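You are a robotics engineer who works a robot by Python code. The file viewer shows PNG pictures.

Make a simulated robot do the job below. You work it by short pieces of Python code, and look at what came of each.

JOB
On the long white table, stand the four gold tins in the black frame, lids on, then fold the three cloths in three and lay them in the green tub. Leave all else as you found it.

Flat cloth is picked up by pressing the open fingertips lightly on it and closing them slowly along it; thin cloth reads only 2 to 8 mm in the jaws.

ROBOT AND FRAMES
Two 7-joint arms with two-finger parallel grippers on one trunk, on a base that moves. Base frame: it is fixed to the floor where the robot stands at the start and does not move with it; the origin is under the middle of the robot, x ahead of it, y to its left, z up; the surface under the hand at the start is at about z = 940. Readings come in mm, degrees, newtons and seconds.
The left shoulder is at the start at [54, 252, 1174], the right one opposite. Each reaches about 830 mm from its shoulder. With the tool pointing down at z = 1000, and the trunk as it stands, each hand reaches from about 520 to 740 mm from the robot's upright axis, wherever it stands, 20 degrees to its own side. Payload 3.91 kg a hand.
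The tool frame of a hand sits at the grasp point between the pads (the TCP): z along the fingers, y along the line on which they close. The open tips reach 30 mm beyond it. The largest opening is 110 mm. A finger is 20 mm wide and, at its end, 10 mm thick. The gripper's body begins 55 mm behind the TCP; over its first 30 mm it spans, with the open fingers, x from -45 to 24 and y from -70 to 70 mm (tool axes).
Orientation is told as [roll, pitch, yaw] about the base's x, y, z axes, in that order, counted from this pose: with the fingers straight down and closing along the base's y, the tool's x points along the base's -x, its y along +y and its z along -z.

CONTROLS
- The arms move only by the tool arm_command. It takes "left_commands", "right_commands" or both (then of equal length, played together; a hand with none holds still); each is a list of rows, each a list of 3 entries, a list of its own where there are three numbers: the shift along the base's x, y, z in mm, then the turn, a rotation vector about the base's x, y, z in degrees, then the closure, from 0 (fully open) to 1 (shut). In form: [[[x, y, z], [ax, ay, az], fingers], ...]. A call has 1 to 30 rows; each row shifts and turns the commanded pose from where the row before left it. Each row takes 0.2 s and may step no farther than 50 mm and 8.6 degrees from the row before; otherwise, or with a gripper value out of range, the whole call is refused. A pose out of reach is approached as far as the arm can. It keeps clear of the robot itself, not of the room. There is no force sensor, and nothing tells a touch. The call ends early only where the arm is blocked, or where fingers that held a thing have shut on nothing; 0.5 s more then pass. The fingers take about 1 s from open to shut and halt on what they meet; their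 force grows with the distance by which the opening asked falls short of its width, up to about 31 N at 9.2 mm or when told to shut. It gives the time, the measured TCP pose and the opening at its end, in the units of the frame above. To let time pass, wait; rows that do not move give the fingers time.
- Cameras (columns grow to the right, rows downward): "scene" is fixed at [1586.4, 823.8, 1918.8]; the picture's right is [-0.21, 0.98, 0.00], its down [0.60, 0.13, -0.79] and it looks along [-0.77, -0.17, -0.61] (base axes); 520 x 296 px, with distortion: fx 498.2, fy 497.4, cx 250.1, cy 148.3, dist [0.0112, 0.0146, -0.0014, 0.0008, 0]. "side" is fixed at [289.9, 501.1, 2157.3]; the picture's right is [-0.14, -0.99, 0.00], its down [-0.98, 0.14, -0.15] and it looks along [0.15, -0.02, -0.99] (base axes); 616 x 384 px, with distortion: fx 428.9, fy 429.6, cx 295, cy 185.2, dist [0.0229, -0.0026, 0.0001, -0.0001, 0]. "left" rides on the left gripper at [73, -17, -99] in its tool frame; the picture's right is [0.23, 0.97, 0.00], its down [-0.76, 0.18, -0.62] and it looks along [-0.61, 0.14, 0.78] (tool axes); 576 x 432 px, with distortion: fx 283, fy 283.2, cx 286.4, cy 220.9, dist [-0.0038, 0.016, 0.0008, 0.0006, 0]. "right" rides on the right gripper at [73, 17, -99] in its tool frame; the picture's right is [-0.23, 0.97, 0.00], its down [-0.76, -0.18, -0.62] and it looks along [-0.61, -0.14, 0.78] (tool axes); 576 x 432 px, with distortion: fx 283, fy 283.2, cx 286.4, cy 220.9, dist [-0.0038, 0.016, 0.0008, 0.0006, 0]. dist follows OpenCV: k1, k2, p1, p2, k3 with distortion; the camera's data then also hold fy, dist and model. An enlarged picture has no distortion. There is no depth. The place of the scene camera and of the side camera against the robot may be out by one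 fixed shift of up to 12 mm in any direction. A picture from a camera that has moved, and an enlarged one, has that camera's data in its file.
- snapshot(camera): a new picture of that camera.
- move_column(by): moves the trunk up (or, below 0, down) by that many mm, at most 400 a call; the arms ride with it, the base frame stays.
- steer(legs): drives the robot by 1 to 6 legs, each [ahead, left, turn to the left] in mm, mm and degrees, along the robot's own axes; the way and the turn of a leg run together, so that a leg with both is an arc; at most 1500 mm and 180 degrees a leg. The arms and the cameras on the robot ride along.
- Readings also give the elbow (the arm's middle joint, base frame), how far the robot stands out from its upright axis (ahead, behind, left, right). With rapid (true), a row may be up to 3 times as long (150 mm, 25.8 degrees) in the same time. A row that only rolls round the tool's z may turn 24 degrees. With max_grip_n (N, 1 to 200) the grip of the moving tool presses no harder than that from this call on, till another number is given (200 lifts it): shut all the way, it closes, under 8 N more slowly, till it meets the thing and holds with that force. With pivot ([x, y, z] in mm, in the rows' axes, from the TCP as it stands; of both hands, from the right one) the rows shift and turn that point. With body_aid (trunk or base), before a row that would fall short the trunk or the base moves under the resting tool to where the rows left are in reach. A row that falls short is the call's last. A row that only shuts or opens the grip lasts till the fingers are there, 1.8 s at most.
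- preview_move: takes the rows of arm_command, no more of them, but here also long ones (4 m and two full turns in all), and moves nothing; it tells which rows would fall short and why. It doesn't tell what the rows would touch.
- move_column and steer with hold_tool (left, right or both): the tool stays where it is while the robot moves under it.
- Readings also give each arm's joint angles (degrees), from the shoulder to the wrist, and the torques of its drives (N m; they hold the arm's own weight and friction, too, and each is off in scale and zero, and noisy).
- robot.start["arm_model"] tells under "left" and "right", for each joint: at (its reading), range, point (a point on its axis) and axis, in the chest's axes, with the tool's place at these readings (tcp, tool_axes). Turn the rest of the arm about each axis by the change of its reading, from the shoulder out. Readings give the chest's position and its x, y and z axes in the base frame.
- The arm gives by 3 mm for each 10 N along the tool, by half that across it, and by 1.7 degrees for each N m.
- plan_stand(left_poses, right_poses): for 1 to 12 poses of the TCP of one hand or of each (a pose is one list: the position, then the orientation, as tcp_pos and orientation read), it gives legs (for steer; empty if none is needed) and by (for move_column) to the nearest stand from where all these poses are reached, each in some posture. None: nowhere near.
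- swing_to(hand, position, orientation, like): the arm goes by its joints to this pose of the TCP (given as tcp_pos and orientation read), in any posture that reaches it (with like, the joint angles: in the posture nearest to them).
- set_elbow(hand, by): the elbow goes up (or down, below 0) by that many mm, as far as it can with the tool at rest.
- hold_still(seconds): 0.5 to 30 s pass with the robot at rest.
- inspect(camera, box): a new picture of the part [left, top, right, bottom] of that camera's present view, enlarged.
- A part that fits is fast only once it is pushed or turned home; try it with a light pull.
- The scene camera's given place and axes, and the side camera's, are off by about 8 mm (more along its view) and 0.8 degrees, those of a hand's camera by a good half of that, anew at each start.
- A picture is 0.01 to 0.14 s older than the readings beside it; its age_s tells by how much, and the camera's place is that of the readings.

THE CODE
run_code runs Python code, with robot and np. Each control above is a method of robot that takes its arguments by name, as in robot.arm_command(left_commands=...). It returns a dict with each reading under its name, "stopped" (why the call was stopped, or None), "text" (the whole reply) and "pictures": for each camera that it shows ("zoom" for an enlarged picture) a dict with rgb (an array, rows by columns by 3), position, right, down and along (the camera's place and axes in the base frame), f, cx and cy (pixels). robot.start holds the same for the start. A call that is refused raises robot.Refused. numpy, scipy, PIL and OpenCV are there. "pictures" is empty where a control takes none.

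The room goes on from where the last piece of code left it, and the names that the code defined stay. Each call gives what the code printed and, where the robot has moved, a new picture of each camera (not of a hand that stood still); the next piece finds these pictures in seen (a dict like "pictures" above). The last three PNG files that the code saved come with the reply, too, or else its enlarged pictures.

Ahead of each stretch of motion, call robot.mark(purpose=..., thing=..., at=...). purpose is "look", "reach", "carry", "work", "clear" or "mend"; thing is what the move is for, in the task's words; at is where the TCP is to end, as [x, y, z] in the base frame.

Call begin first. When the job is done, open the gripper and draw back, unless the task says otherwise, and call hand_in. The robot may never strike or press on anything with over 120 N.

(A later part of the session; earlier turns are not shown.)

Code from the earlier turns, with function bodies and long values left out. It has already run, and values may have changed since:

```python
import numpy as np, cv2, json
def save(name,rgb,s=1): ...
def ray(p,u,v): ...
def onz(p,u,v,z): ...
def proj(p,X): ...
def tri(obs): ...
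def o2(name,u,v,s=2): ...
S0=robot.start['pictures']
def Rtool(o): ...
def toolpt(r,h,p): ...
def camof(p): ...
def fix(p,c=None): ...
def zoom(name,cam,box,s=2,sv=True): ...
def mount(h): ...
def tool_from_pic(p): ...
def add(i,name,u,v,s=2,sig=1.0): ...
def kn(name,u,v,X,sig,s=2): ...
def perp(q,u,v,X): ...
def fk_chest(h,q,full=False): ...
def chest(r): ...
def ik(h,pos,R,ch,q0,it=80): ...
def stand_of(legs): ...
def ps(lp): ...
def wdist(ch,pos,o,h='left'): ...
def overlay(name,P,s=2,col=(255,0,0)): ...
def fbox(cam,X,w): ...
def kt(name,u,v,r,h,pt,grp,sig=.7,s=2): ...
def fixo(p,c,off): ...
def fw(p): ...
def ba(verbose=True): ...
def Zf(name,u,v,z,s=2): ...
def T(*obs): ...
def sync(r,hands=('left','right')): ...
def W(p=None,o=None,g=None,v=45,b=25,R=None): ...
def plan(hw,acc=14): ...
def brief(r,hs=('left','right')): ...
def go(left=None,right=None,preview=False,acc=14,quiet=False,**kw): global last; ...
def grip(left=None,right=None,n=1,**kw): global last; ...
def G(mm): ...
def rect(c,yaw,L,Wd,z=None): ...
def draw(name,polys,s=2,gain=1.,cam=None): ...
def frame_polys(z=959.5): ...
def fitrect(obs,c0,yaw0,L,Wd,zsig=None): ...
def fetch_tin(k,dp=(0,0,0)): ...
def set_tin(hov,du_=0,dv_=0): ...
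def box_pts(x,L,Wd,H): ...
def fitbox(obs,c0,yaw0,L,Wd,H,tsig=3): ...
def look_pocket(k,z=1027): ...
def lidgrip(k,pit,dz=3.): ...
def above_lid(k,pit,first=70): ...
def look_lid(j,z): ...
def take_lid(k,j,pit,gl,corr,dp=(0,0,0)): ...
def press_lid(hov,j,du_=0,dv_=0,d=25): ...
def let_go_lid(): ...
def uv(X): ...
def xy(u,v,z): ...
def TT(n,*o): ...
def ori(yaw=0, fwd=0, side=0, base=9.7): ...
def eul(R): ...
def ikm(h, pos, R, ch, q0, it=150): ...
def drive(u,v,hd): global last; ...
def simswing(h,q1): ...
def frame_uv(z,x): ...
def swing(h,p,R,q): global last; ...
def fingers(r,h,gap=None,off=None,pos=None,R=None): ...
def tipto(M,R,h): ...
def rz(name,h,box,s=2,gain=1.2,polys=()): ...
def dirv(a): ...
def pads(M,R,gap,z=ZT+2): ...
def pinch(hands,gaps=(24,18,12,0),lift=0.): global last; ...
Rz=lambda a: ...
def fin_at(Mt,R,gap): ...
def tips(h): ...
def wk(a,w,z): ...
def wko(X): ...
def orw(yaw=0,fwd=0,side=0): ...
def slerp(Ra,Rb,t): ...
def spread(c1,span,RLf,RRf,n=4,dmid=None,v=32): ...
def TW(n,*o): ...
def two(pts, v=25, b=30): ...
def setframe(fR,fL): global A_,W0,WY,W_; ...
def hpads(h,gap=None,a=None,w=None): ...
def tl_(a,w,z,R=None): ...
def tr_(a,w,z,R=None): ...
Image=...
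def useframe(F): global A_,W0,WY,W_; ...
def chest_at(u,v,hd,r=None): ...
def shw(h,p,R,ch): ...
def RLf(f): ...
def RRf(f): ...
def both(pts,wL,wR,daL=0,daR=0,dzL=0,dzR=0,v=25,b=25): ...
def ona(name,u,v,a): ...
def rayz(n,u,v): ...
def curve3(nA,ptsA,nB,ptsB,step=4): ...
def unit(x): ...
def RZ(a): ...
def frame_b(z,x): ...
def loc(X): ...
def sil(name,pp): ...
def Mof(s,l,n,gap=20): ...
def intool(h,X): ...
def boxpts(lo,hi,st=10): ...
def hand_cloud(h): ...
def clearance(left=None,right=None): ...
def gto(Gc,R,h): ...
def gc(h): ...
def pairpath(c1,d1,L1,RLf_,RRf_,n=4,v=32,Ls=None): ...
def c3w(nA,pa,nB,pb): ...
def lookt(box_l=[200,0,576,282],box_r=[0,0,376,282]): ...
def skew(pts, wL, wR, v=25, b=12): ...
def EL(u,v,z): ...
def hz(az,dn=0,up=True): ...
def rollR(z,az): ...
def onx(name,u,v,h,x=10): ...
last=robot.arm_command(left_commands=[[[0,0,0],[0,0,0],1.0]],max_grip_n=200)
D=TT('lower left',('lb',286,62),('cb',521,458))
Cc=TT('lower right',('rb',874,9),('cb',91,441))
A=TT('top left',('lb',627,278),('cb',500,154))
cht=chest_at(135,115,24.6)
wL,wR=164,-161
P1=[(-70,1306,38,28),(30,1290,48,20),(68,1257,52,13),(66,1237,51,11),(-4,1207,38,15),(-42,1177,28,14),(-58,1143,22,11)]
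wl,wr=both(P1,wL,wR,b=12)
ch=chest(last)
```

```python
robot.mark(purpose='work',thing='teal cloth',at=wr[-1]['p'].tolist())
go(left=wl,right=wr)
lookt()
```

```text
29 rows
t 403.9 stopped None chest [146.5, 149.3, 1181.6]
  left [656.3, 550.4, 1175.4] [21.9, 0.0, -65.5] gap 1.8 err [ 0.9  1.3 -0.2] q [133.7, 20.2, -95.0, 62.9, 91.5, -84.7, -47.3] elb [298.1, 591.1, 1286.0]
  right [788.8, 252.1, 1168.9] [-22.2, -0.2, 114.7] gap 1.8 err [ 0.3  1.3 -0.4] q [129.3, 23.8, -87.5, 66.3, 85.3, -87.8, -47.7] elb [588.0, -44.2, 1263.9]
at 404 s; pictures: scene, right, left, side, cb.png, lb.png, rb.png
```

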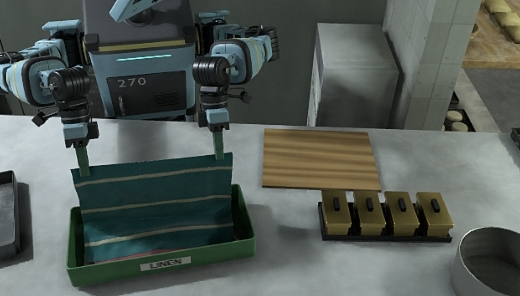

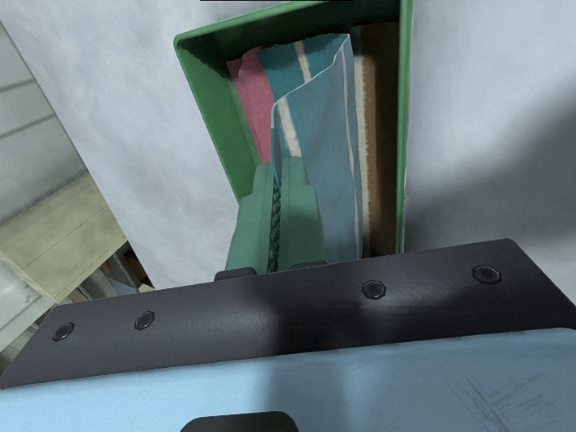

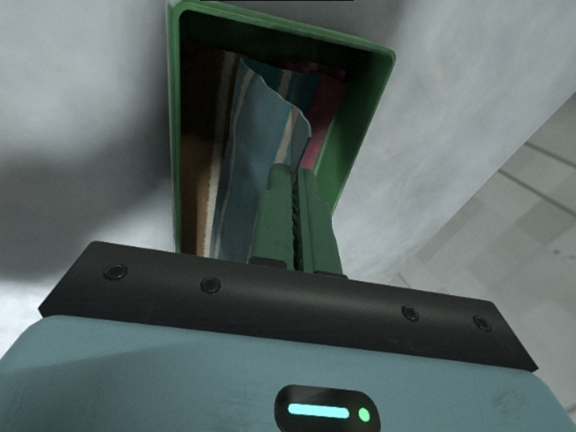

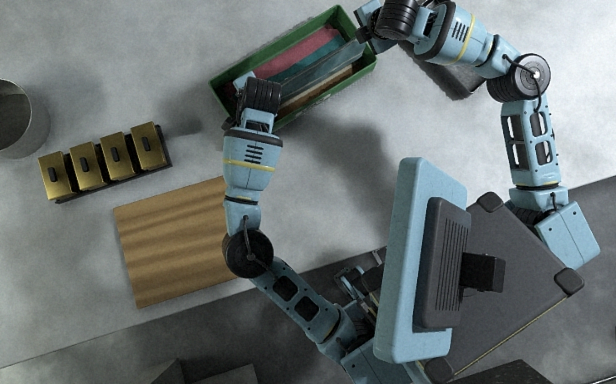

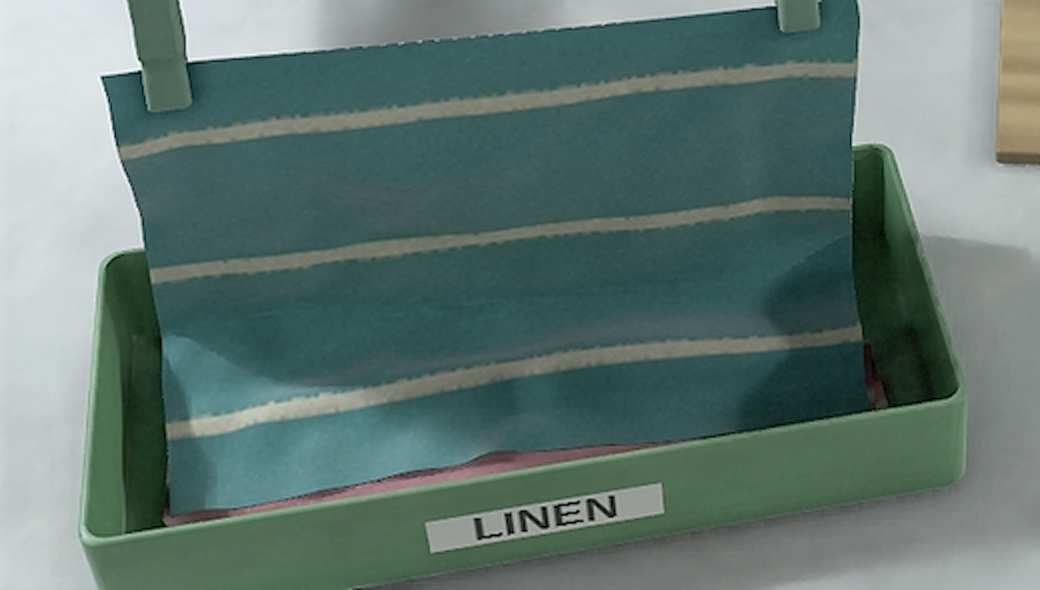

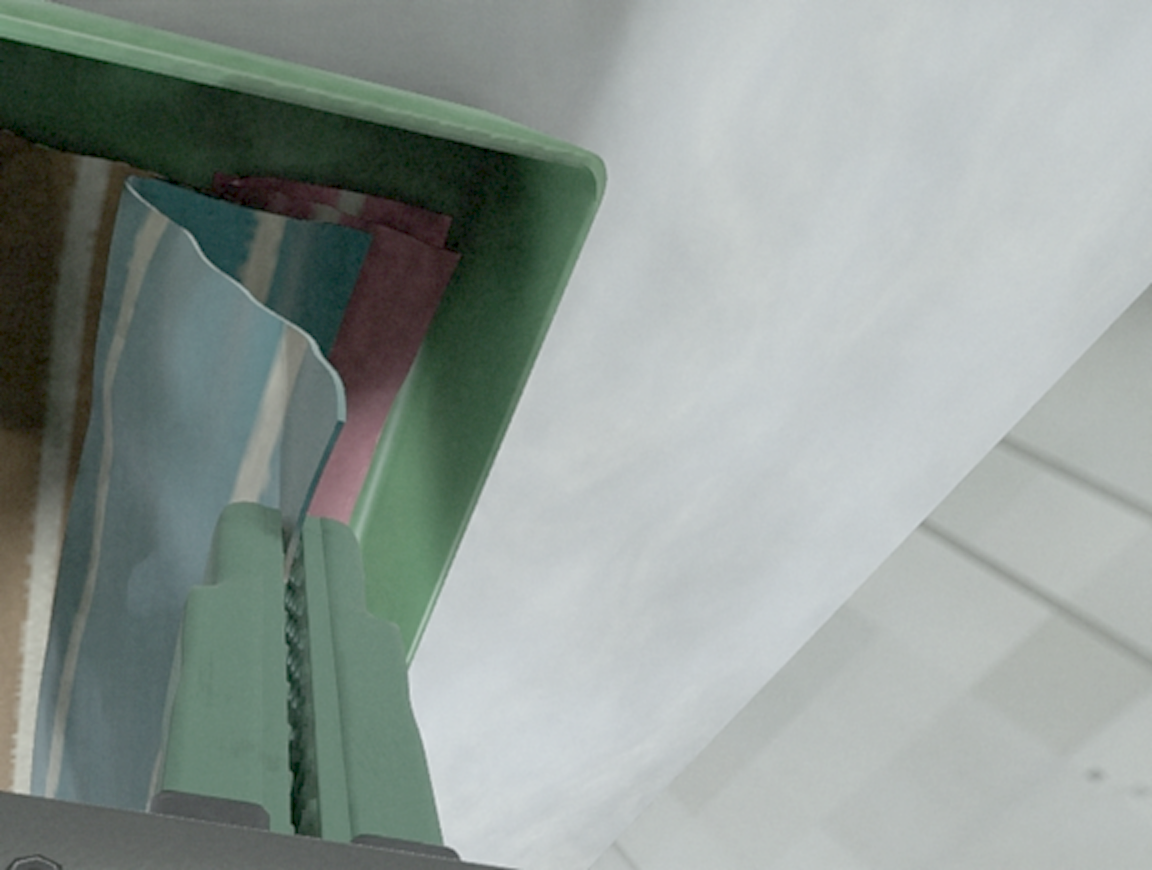

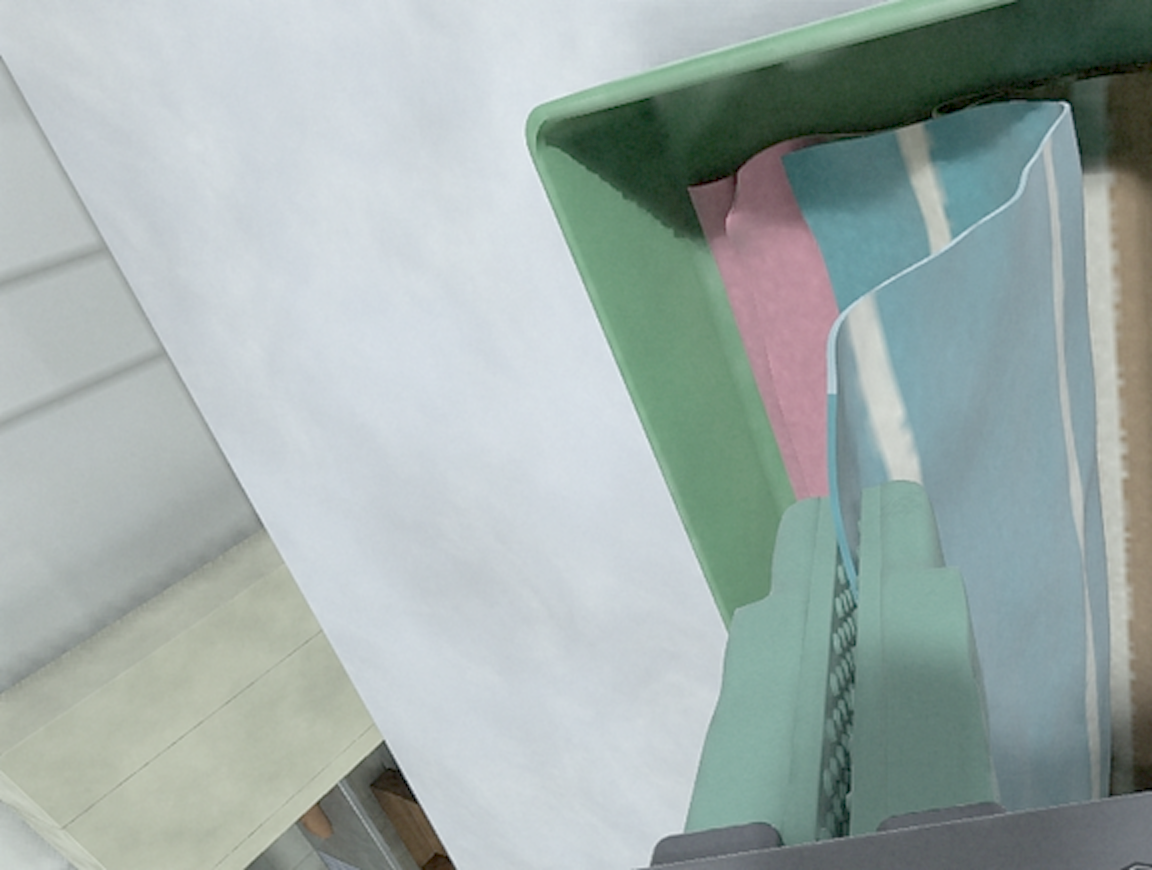

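```python
def wt(n,*o):
    X,e=T(*o);print(n,wko(X).round(1),e);return X
wt('R corner',('rb',783,157),('cb',172,514))
wt('R stripe3',('rb',910,128),('cb',167,432))
wt('R stripe2',('rb',1046,140),('cb',152,276))
wt('R stripe1',('rb',862,299),('cb',121,153))
wt('L stripe3',('lb',270,214),('cb',862,332))
wt('L stripe2',('lb',158,214),('cb',853,206))
wt('L stripe1',('lb',296,331),('cb',856,70))
for z in (950,956): print('L corner',wko(Zf('lb',371,235,z)).round(1),'mid hem',[wko(Zf('cb',u_,v_,z)).round().tolist() for u_,v_ in[(300,493),(400,474),(500,451),(620,446)]])
for w_,nm,pts in ((-188,'rb',[(1000,103),(1060,103),(1066,108)]),(192,'lb',[(200,192),(135,178),(127,183)])):
    for p_ in pts:
        o,d=rayz(nm,*p_);t=(w_-wko(o)[1])/(wko(o+d)[1]-wko(o)[1]);print(nm,p_,wko(o+t*d).round(1))
draw('sb',[],gain=1.5)
```

```text
R corner [  44.  -191.5  952. ] [0.8, 0.8]
R stripe3 [  -6.3 -193.7  960.7] [0.4, 0.4]
R stripe2 [ -63.4 -192.9 1022.2] [1.3, 1.3]
R stripe1 [ -55.2 -190.3 1118.2] [1.8, 1.8]
L stripe3 [  7.1 185.  968.4] [0.9, 0.9]
L stripe2 [ -45.7  190.2 1015.7] [1.3, 1.3]
L stripe1 [ -48.7  194.6 1113.1] [0.3, 0.3]
L corner [ 56.8 179.3 950. ] mid hem [[42.0, -126.0, 950.0], [40.0, -73.0, 950.0], [35.0, -20.0, 950.0], [45.0, 44.0, 950.0]]
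L corner [ 53.3 180.5 956. ] mid hem [[47.0, -125.0, 956.0], [45.0, -73.0, 956.0], [41.0, -20.0, 956.0], [51.0, 44.0, 956.0]]
rb (1000, 103) [ -16.9 -188.   899.1]
rb (1060, 103) [ -44.4 -188.   926.6]
rb (1066, 108) [ -48.9 -188.   938.6]
lb (200, 192) [-28.1 192.  995.4]
lb (135, 178) [-46.3 192.  992. ]
lb (127, 183) [ -50.8  192.  1000.4]
at 404 s; pictures: sb.png
```

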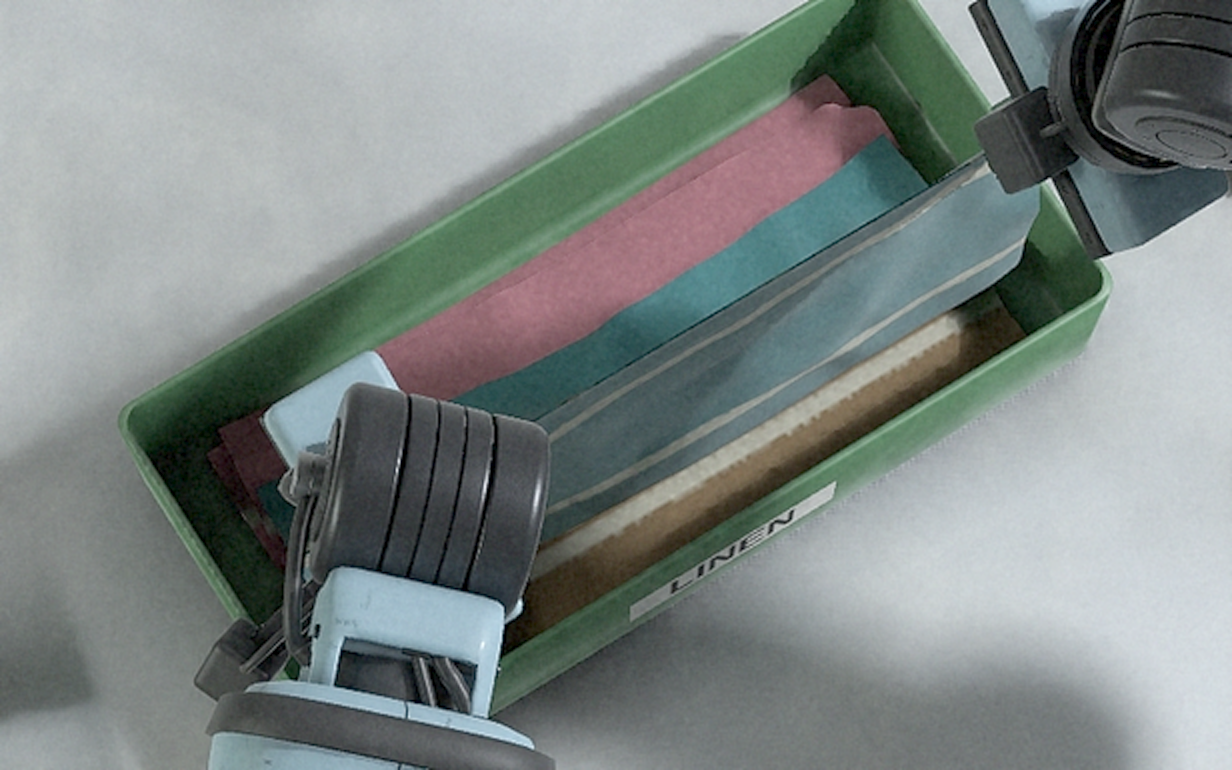

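```python
def sk2(pts,b=12): return two([(q[0],wL,q[1],RLf(q[4]),q[2],wR,q[3],RRf(q[4]),q[5]) for q in pts],b=b)
wl,wr=sk2([(2,1126,-9,1121,26,13),(37,1090,26,1085,30,12),(52,1055,41,1050,32,10)])
r=go(left=wl,right=wr,preview=True)
if 'every row is in reach' in r['text']:
    robot.mark(purpose='work',thing='teal cloth',at=wr[-1]['p'].tolist())
    go(left=wl,right=wr)
    lookt([60,0,436,282],[140,0,516,282]);draw('sb',[],gain=1.5)
```

```text
13 rows: every row is in reach
13 rows
t 407.4 stopped None chest [146.2, 149.4, 1182.8]
  left [751.8, 594.0, 1085.0] [31.8, -0.1, -65.4] gap 1.8 err [ 0.6  1.  -0.2] q [120.7, 7.7, -94.7, 34.8, 82.4, -66.3, -60.1] elb [354.0, 537.1, 1218.9]
  right [874.7, 291.4, 1073.7] [-32.2, -0.1, 114.7] gap 1.8 err [ 0.5  1.4 -0.2] q [118.5, 15.2, -90.2, 47.3, 75.5, -67.5, -55.2] elb [589.9, 10.0, 1208.0]
at 407 s; pictures: scene, right, left, side, lb.png, rb.png, sb.png
```

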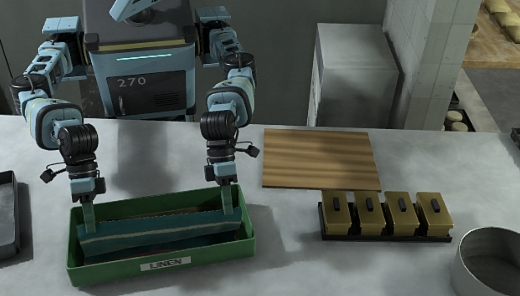

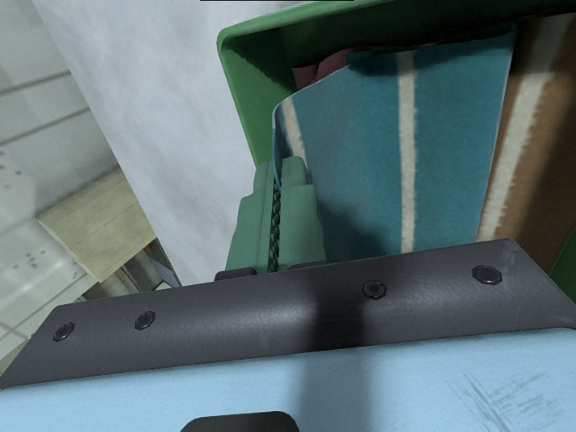

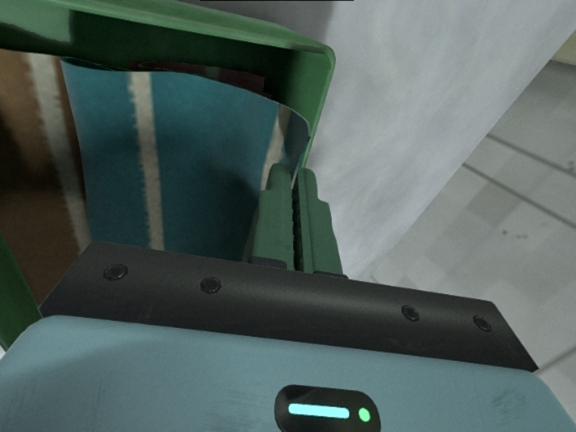

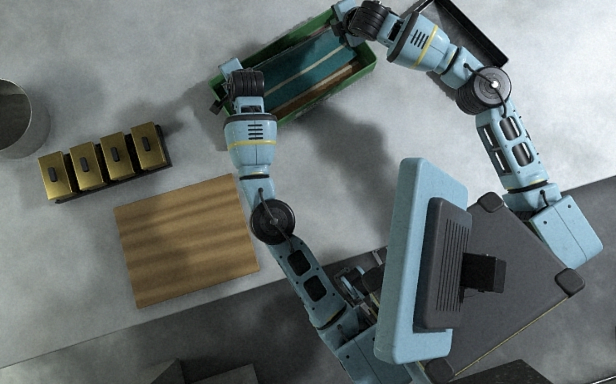

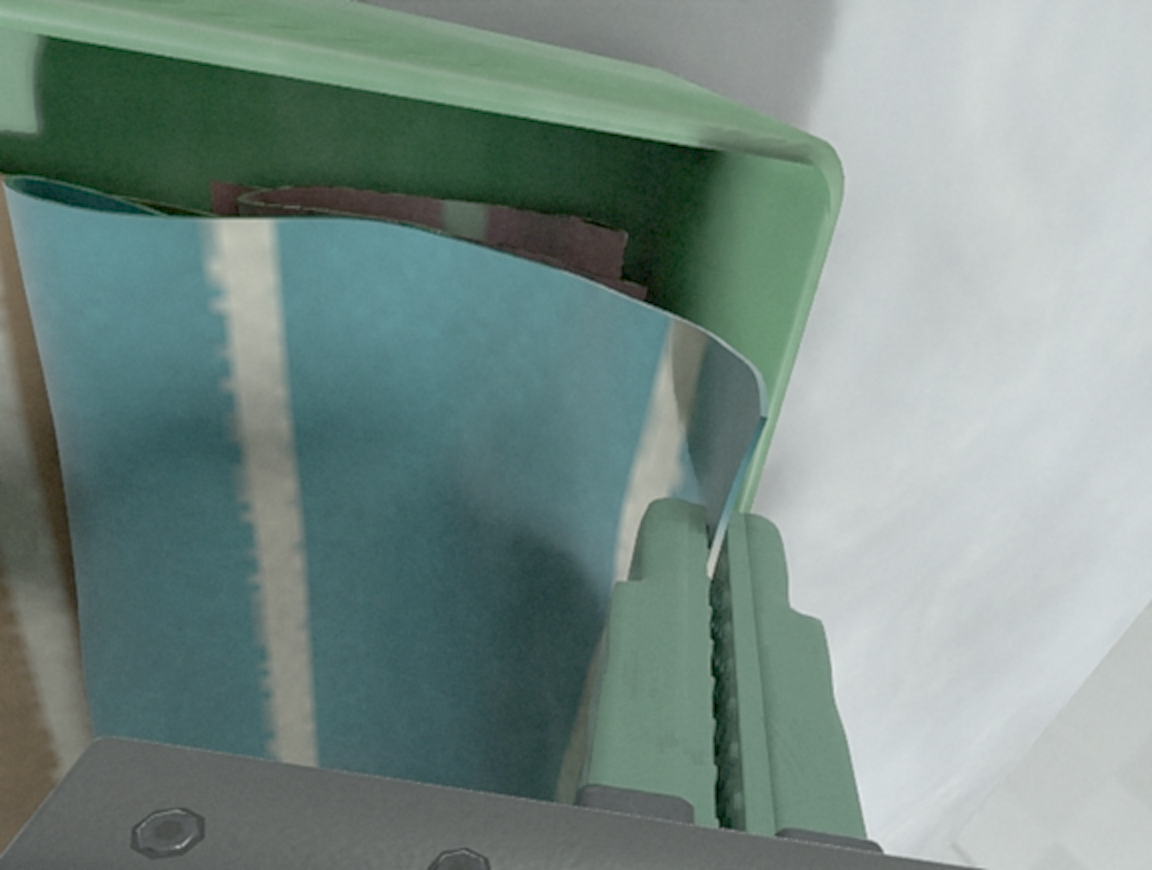

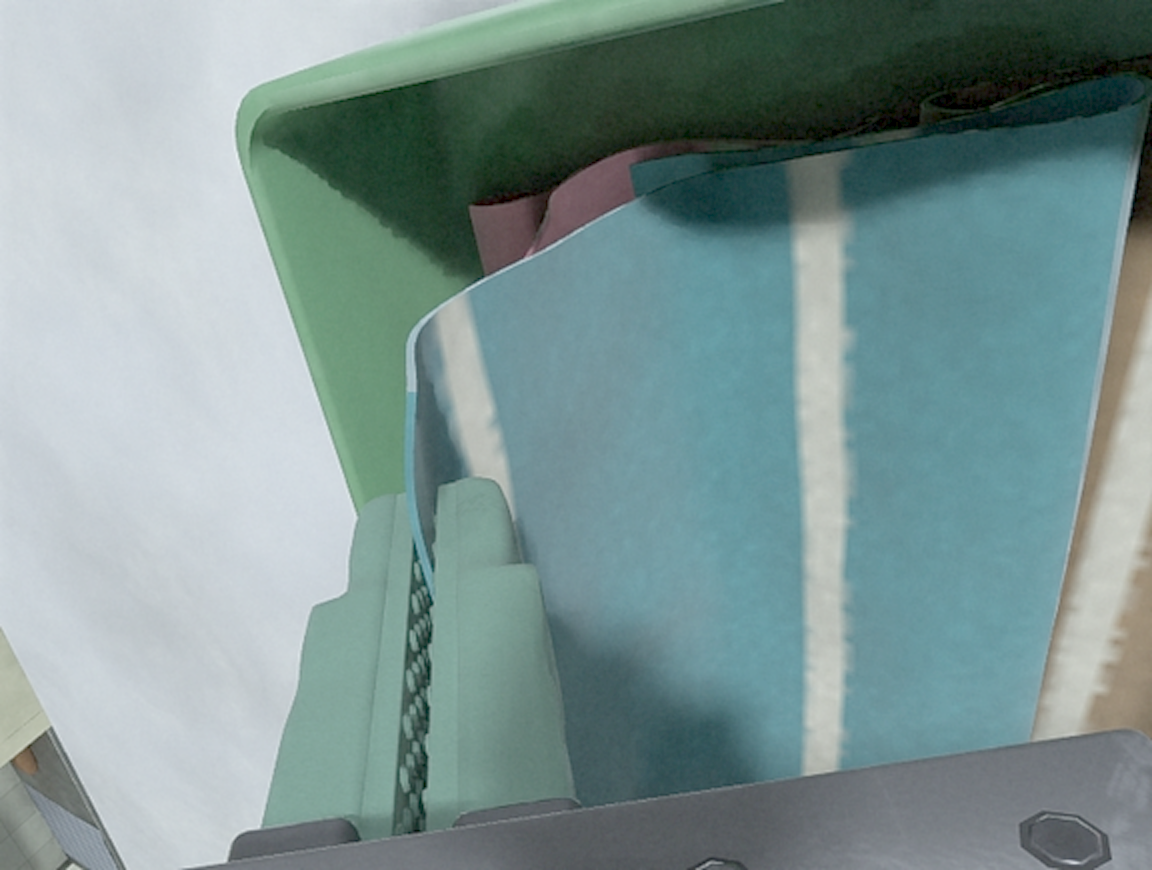

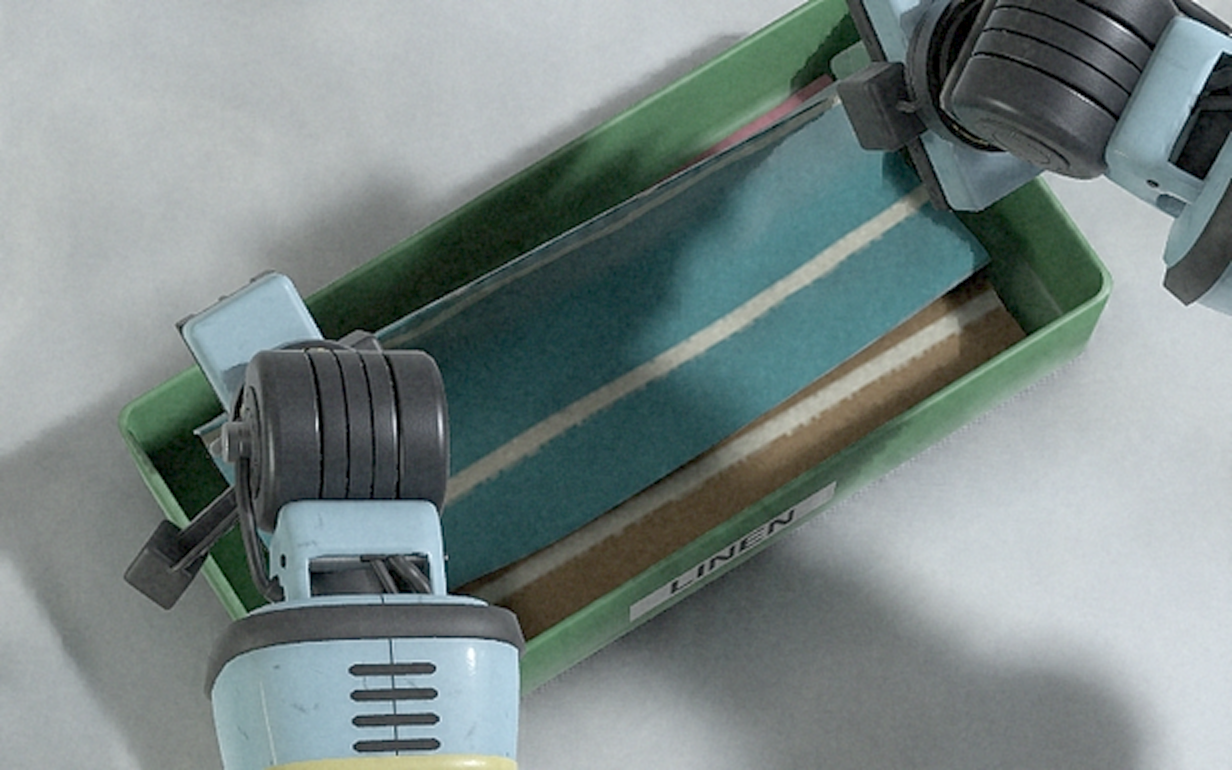

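```python
print('stripe2 R');c3w('rb',[(818,160),(822,400),(824,700)],'sb',[(925,195),(850,245),(780,292),(700,345)])
print('fold R');wt('fold R',('rb',1148,90),('sb',988,262))
print('stripe2 L',[wko(Zf('lb',u_,v_,970)).round().tolist() for u_,v_ in[(243,222),(268,480),(294,755)]])
print('fold L',[wko(Zf('lb',u_,v_,968)).round().tolist() for u_,v_ in[(5,180),(57,440),(92,735)]])
print('stripe2 side',[wko(Zf('sb',u_,v_,970)).round().tolist() for u_,v_ in[(455,490),(560,423),(700,345),(780,292),(920,198)]])
print('fold side',[wko(Zf('sb',u_,v_,968)).round().tolist() for u_,v_ in[(452,590),(560,537),(700,455),(850,358),(988,262)]])
print('R corner',wko(Zf('rb',632,166,952)).round(1))
draw('cb',[],gain=1.8)
```

```text
stripe2 R
[[[8.0, -190.0, 950.0]], [[5.0, -142.0, 953.0]], [[1.0, -51.0, 951.0]]]
fold R
fold R [ -42.4 -195.5  959. ] [0.1, 0.1]
stripe2 L [[-4.0, 189.0, 970.0], [-3.0, 137.0, 970.0], [-2.0, 50.0, 970.0]]
fold L [[-38.0, 192.0, 968.0], [-39.0, 146.0, 968.0], [-46.0, 69.0, 968.0]]
stripe2 side [[-5.0, 99.0, 970.0], [-3.0, 36.0, 970.0], [-6.0, -45.0, 970.0], [-3.0, -94.0, 970.0], [1.0, -181.0, 970.0]]
fold side [[-47.0, 127.0, 968.0], [-52.0, 67.0, 968.0], [-54.0, -14.0, 968.0], [-51.0, -105.0, 968.0], [-45.0, -192.0, 968.0]]
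R corner [  45.3 -193.3  952. ]
at 407 s; pictures: cb.png
```

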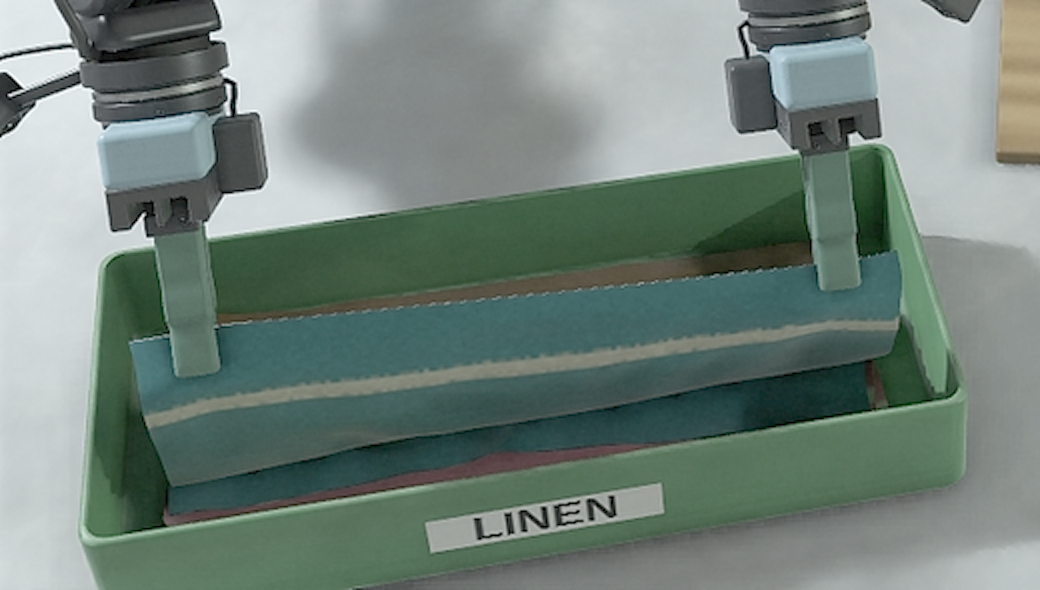

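```python
wl,wr=sk2([(41,1041,38,1035,30,9),(14,1030,16,1024,25,10),(-10,1012,-6,1006,19,10),(-25,994,-19,988,14,9),(-29,979,-23,973,12,7)])
r=go(left=wl,right=wr,preview=True)
if 'every row is in reach' in r['text']:
    robot.mark(purpose='work',thing='teal cloth',at=wr[-1]['p'].tolist())
    go(left=wl,right=wr)
    lookt([100,0,476,282],[100,0,476,282])
```

```text
14 rows: every row is in reach
14 rows
t 410.7 stopped None chest [146.4, 149.5, 1182.9]
  left [687.0, 564.3, 1013.4] [12.0, 0.1, -65.3] gap 1.8 err [0.7 1.  0.3] q [117.2, 12.1, -95.8, 44.7, 89.9, -79.7, -56.8] elb [343.0, 560.0, 1198.0]
  right [825.4, 268.5, 1000.8] [-12.3, -0.1, 114.8] gap 1.8 err [ 0.6  1.1 -0. ] q [114.0, 14.4, -90.6, 45.4, 84.9, -80.1, -58.8] elb [590.1, 15.1, 1182.0]
at 411 s; pictures: scene, right, left, side, cb.png, lb.png, rb.png
```

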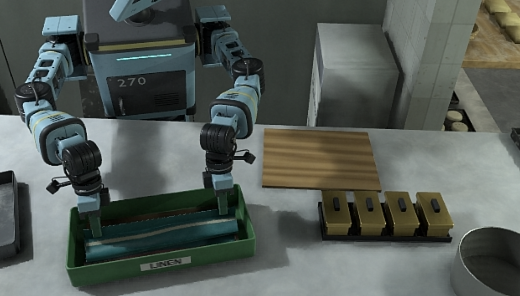

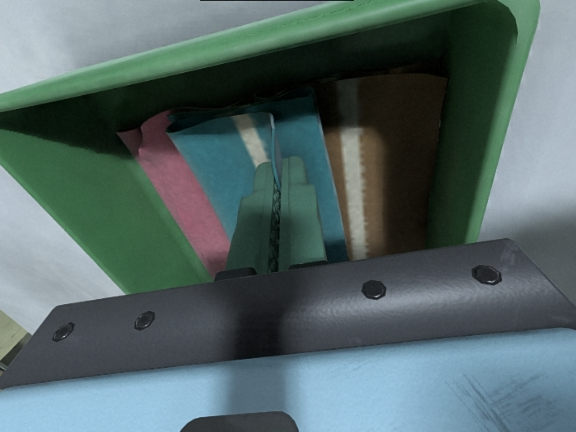

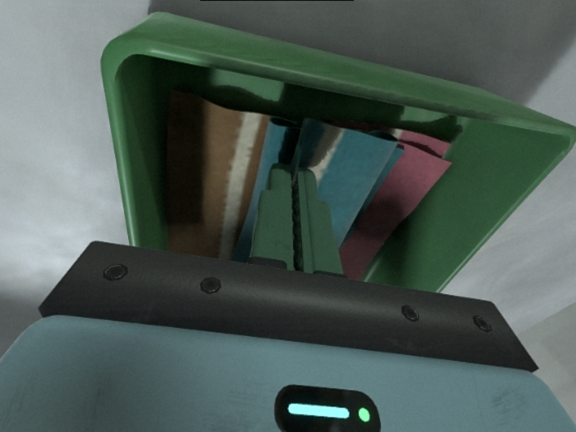

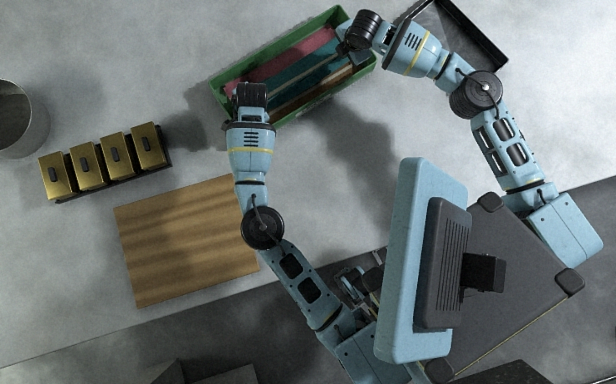

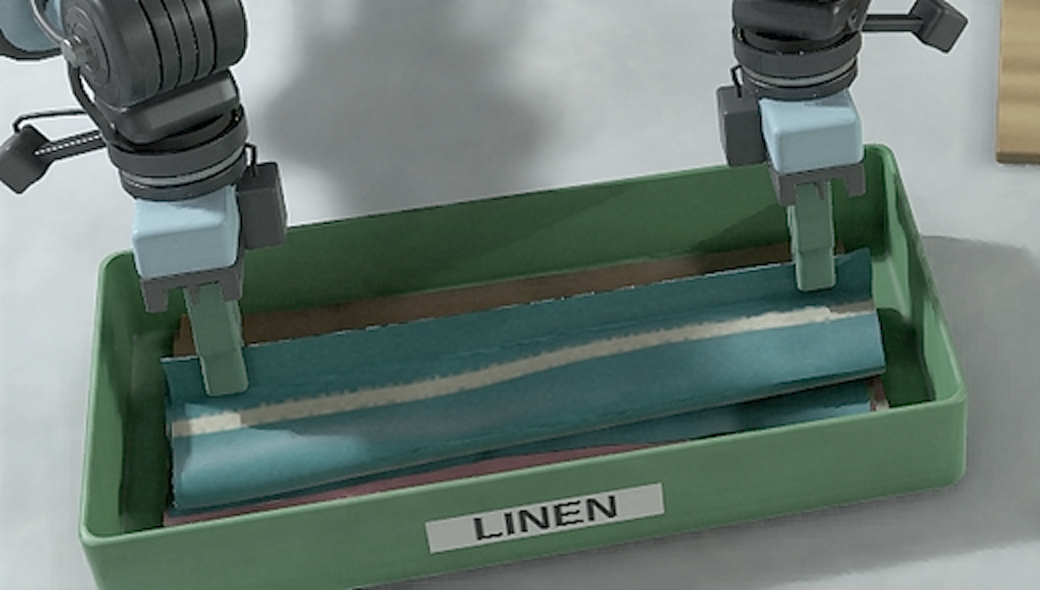

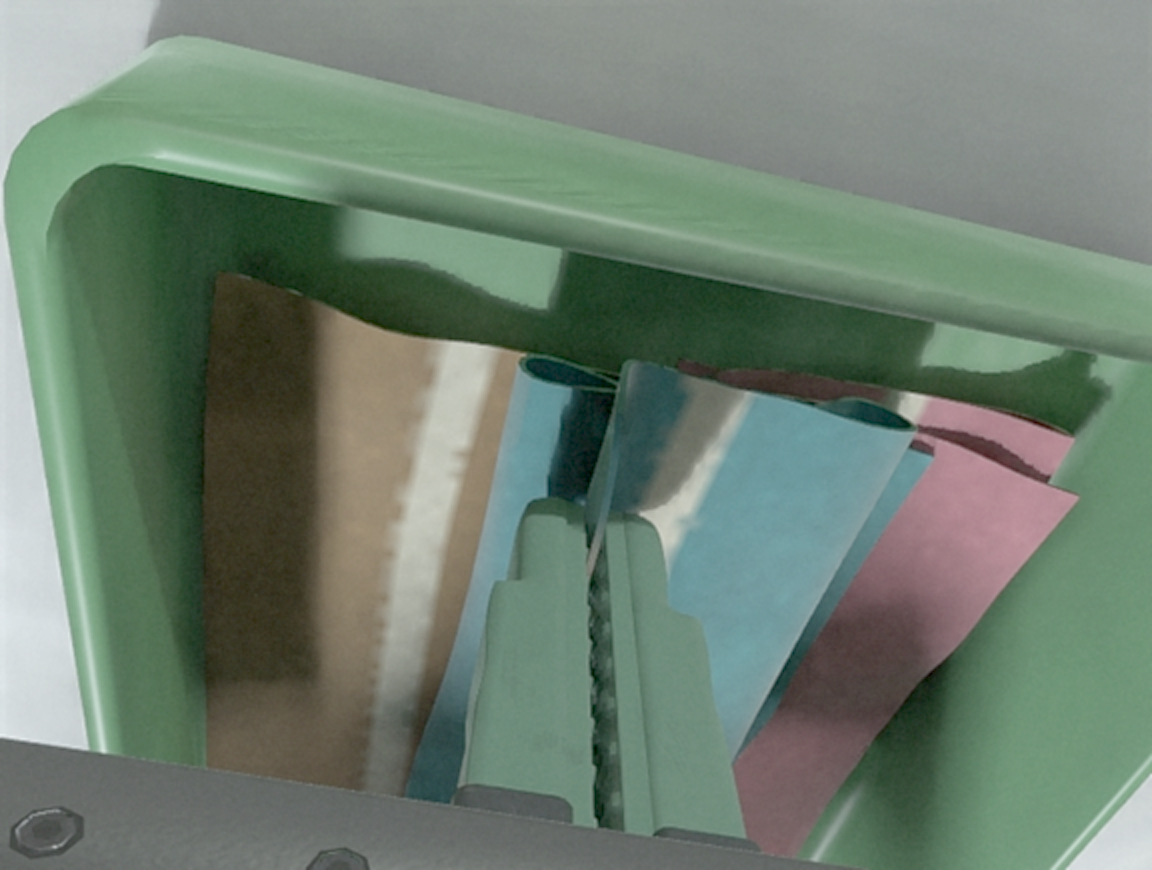

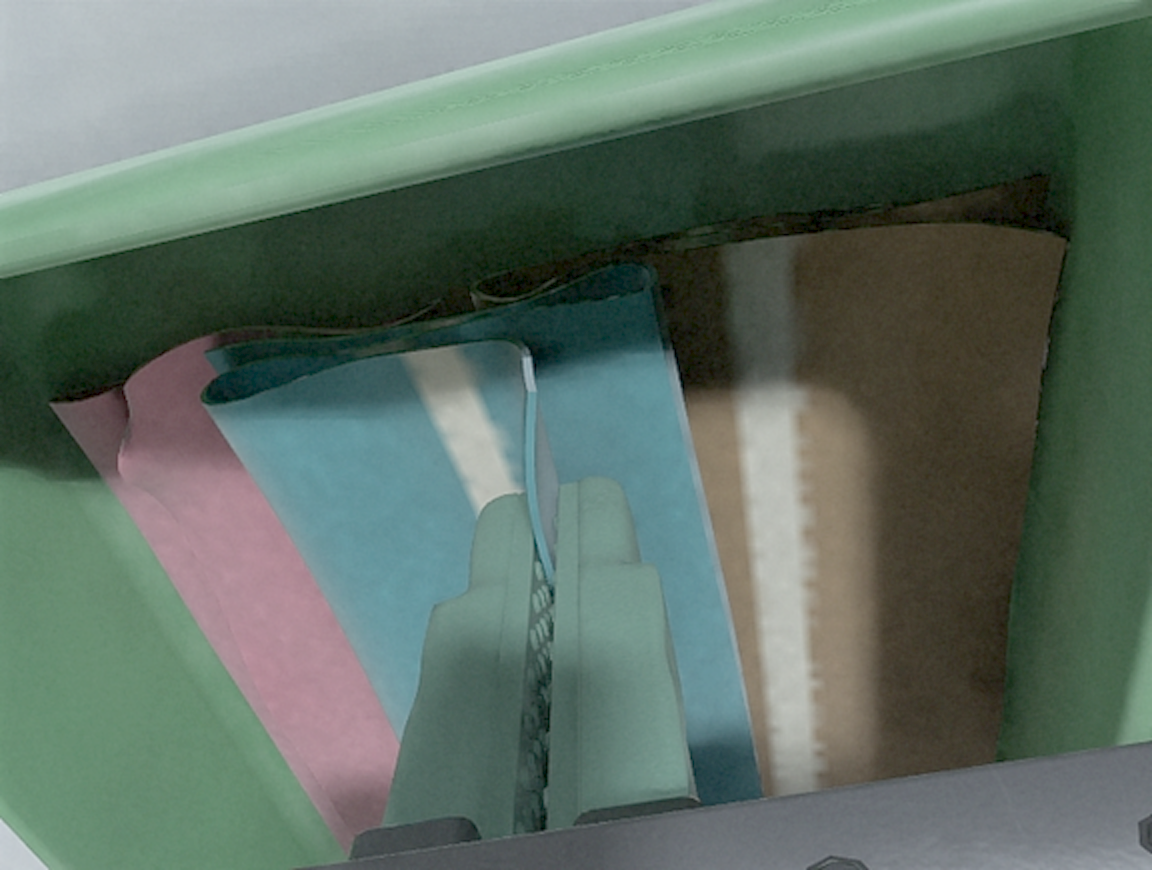

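```python
wt('far fold R',('rb',203,400),('cb',174,500))
wt('far fold L',('lb',917,428),('cb',886,370))
wt('stripe1 R',('rb',430,351),('cb',172,431))
wt('stripe1 L',('lb',732,386),('cb',877,308))
wt('top R',('rb',528,392),('cb',163,360))
print('near fold R',wko(Zf('rb',656,280,960)).round(1),'L',wko(Zf('lb',520,365,966)).round(1))
print('hem R',wko(Zf('rb',205,352,952)).round(1),'L',wko(Zf('lb',934,452,953)).round(1))
```

```text
far fold R [  41.8 -188.6  960.2] [0.3, 0.3]
far fold L [ 36.5 192.5 966.9] [1.1, 1.1]
stripe1 R [  -5.1 -190.9  962. ] [0.5, 0.5]
stripe1 L [ -6.4 196.3 971.7] [1.0, 1.0]
top R [ -30.1 -191.9  990.6] [1.4, 1.4]
near fold R [ -42.5 -195.6  960. ] L [-42.3 191.4 966. ]
hem R [  43.2 -194.7  952. ] L [ 54.2 181.9 953. ]
at 411 s; pictures: none, as the robot has not moved
```

```python
def up2(pts,g=None):
    a,b=sk2(pts,b=20)
    return a,b
wl,wr=sk2([(-36,1010,-31,1008,12,12),(-70,1090,-70,1090,15,30),(-200,1180,-200,1180,20,40)],b=25)
wl[2]['p']=tipto(wk(-215,270,1180),RLf(20),'left');wr[2]['p']=tipto(wk(-215,-270,1180),RRf(20),'right')
for w_ in (wl,wr): w_[0]['g']=G(15);w_[1]['g']=G(22);w_[2]['g']=G(100)
r=go(left=wl,right=wr,preview=True)
if 'every row is in reach' in r['text']:
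    robot.mark(purpose='clear',thing='teal cloth',at=wr[-1]['p'].tolist())
    grip(left=G(15),right=G(15))
    go(left=wl,right=wr)
    zoom('sb','side',fbox('side',wk(0,0,970),210),sv=False);draw('sb',[],gain=1.5)
    zoom('cb','scene',fbox('scene',wk(0,0,970),210),sv=False);draw('cb',[],gain=1.6)
```

```text
13 rows: every row is in reach
t 411.2 stopped None chest [146.3, 149.5, 1182.9]
  left [686.9, 564.3, 1012.6] [11.9, 0.2, -65.3] gap 15.0 err [ 0.6  1.  -0.5] q [117.1, 12.1, -95.8, 44.8, 89.8, -79.6, -56.8] elb [343.1, 560.0, 1197.1]
  right [825.5, 268.2, 1000.8] [-12.3, -0.1, 114.8] gap 15.0 err [ 0.7  0.8 -0. ] q [114.1, 14.4, -90.6, 45.4, 84.9, -80.0, -58.8] elb [590.1, 15.1, 1182.0]
13 rows
t 414.5 stopped None chest [146.1, 149.2, 1183.8]
  left [469.7, 581.6, 1212.3] [19.8, -0.2, -65.3] gap 100.4 err [ 0.3  1.1 -0.7] q [142.1, 49.9, -90.8, 102.9, 97.6, -94.9, -36.4] elb [149.3, 686.1, 1291.8]
  right [692.3, 87.7, 1206.2] [-20.1, 0.2, 114.6] gap 99.8 err [ 0.3  1.  -0.5] q [135.3, 53.0, -82.6, 104.0, 93.7, -98.9, -38.8] elb [556.9, -213.0, 1266.0]
at 414 s; pictures: scene, right, left, side, sb.png, cb.png
```

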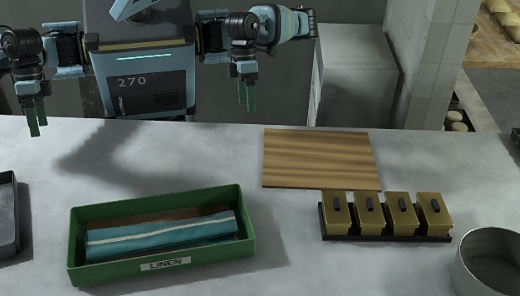

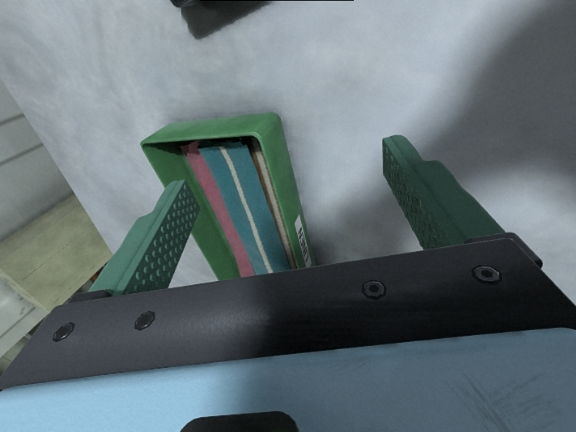

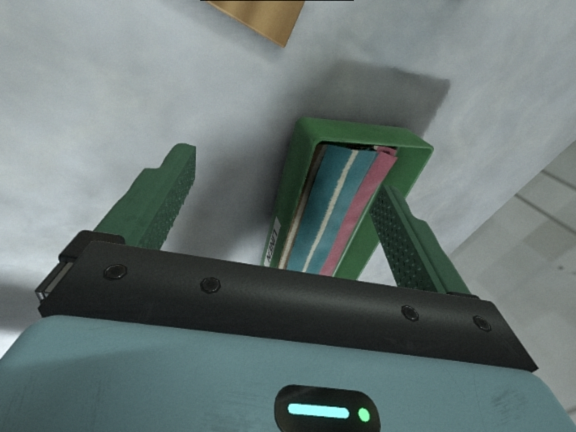

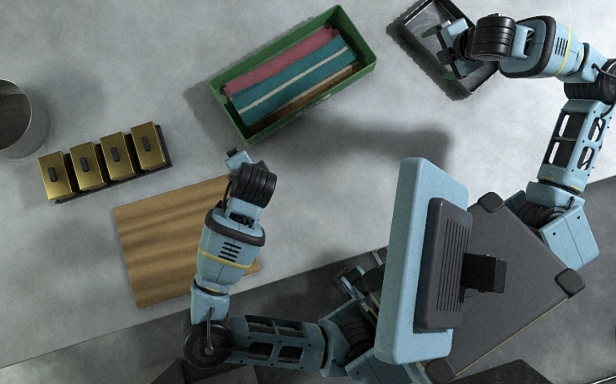

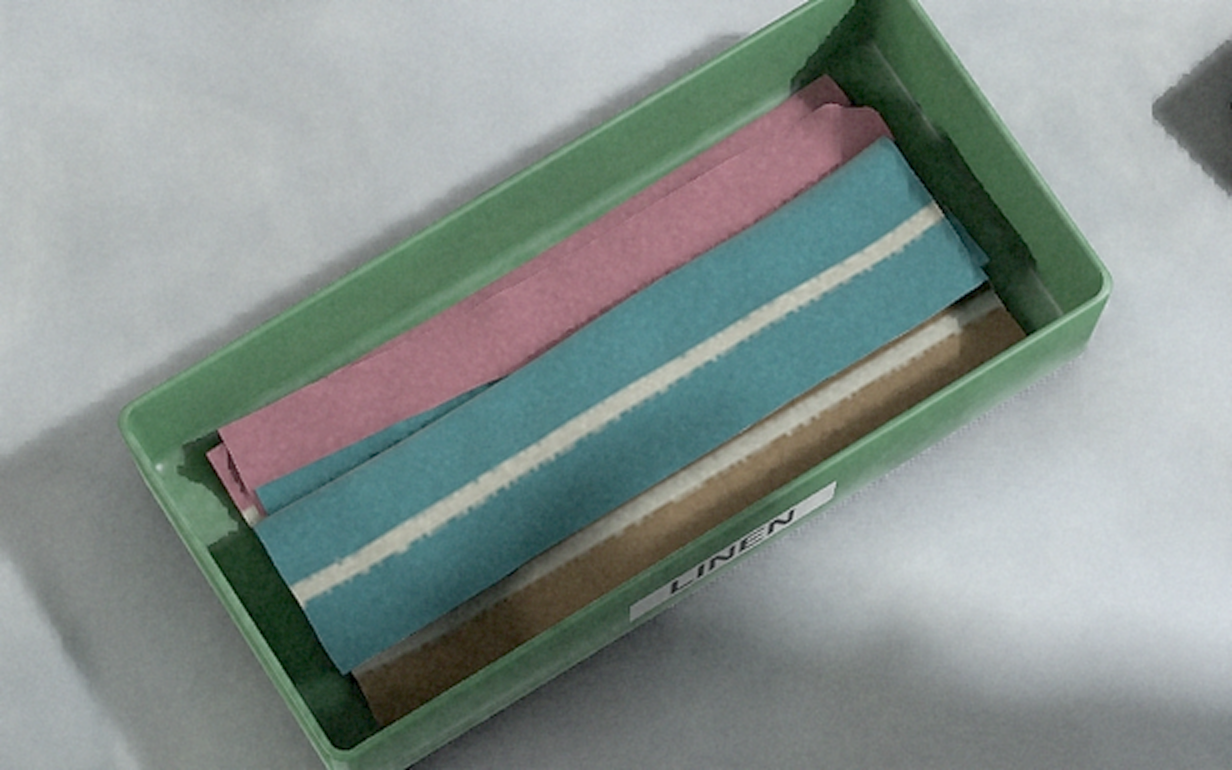

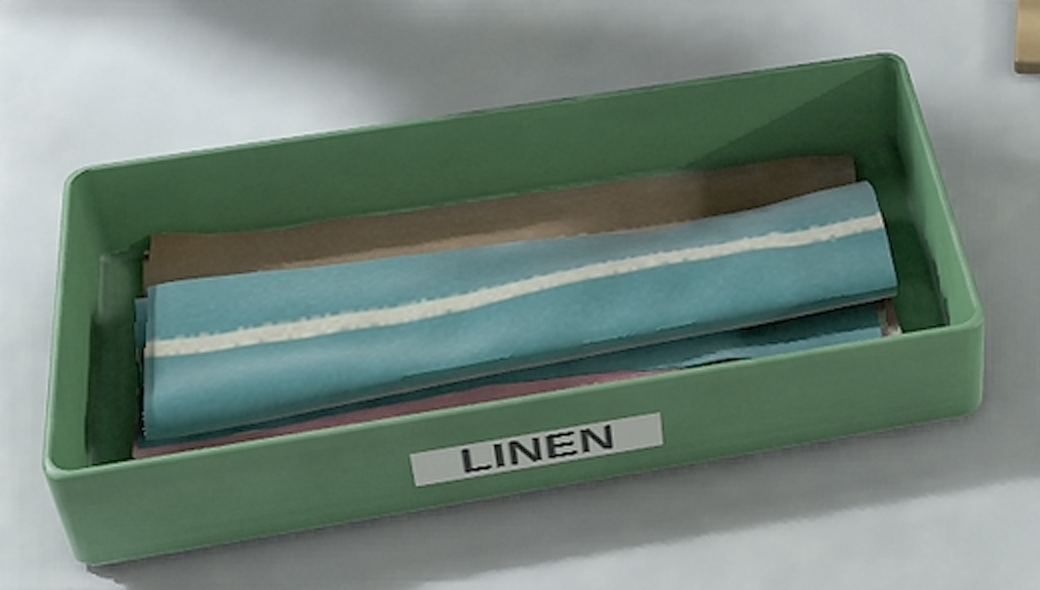

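```python
wt('top hem R',('sb',985,281),('cb',147,284));wt('top hem L',('sb',343,673),('cb',870,181))
wt('far fold R',('sb',891,137),('cb',143,432));wt('far fold L',('sb',256,527),('cb',897,293))
n1=robot.snapshot(camera='scene')['pictures']['scene']['rgb'];n2=robot.snapshot(camera='side')['pictures']['side']['rgb']
a=np.vstack([S0['scene']['rgb'],n1]);b=np.vstack([S0['side']['rgb'],n2])
a=cv2.resize(a,None,fx=b.shape[0]/a.shape[0],fy=b.shape[0]/a.shape[0],interpolation=cv2.INTER_CUBIC)
Image.fromarray(cv2.resize(np.hstack([a[:b.shape[0]],b]),None,fx=1.4,fy=1.4,interpolation=cv2.INTER_CUBIC)).save('cmp.png')
zoom('t1','scene',[305,170,465,260],sv=False);draw('t1',[],gain=1.4)
zoom('t2','side',[25,110,185,210],sv=False);draw('t2',[],gain=1.4)
```

```text
top hem R [ -52.3 -187.4  965.5] [1.2, 1.2]
top hem L [-52.  194.9 961.7] [1.2, 1.2]
far fold R [  40.7 -190.1  958.4] [1.2, 1.2]
far fold L [ 34.3 192.3 964. ] [1.1, 1.1]
at 414 s; pictures: cmp.png, t1.png, t2.png
```

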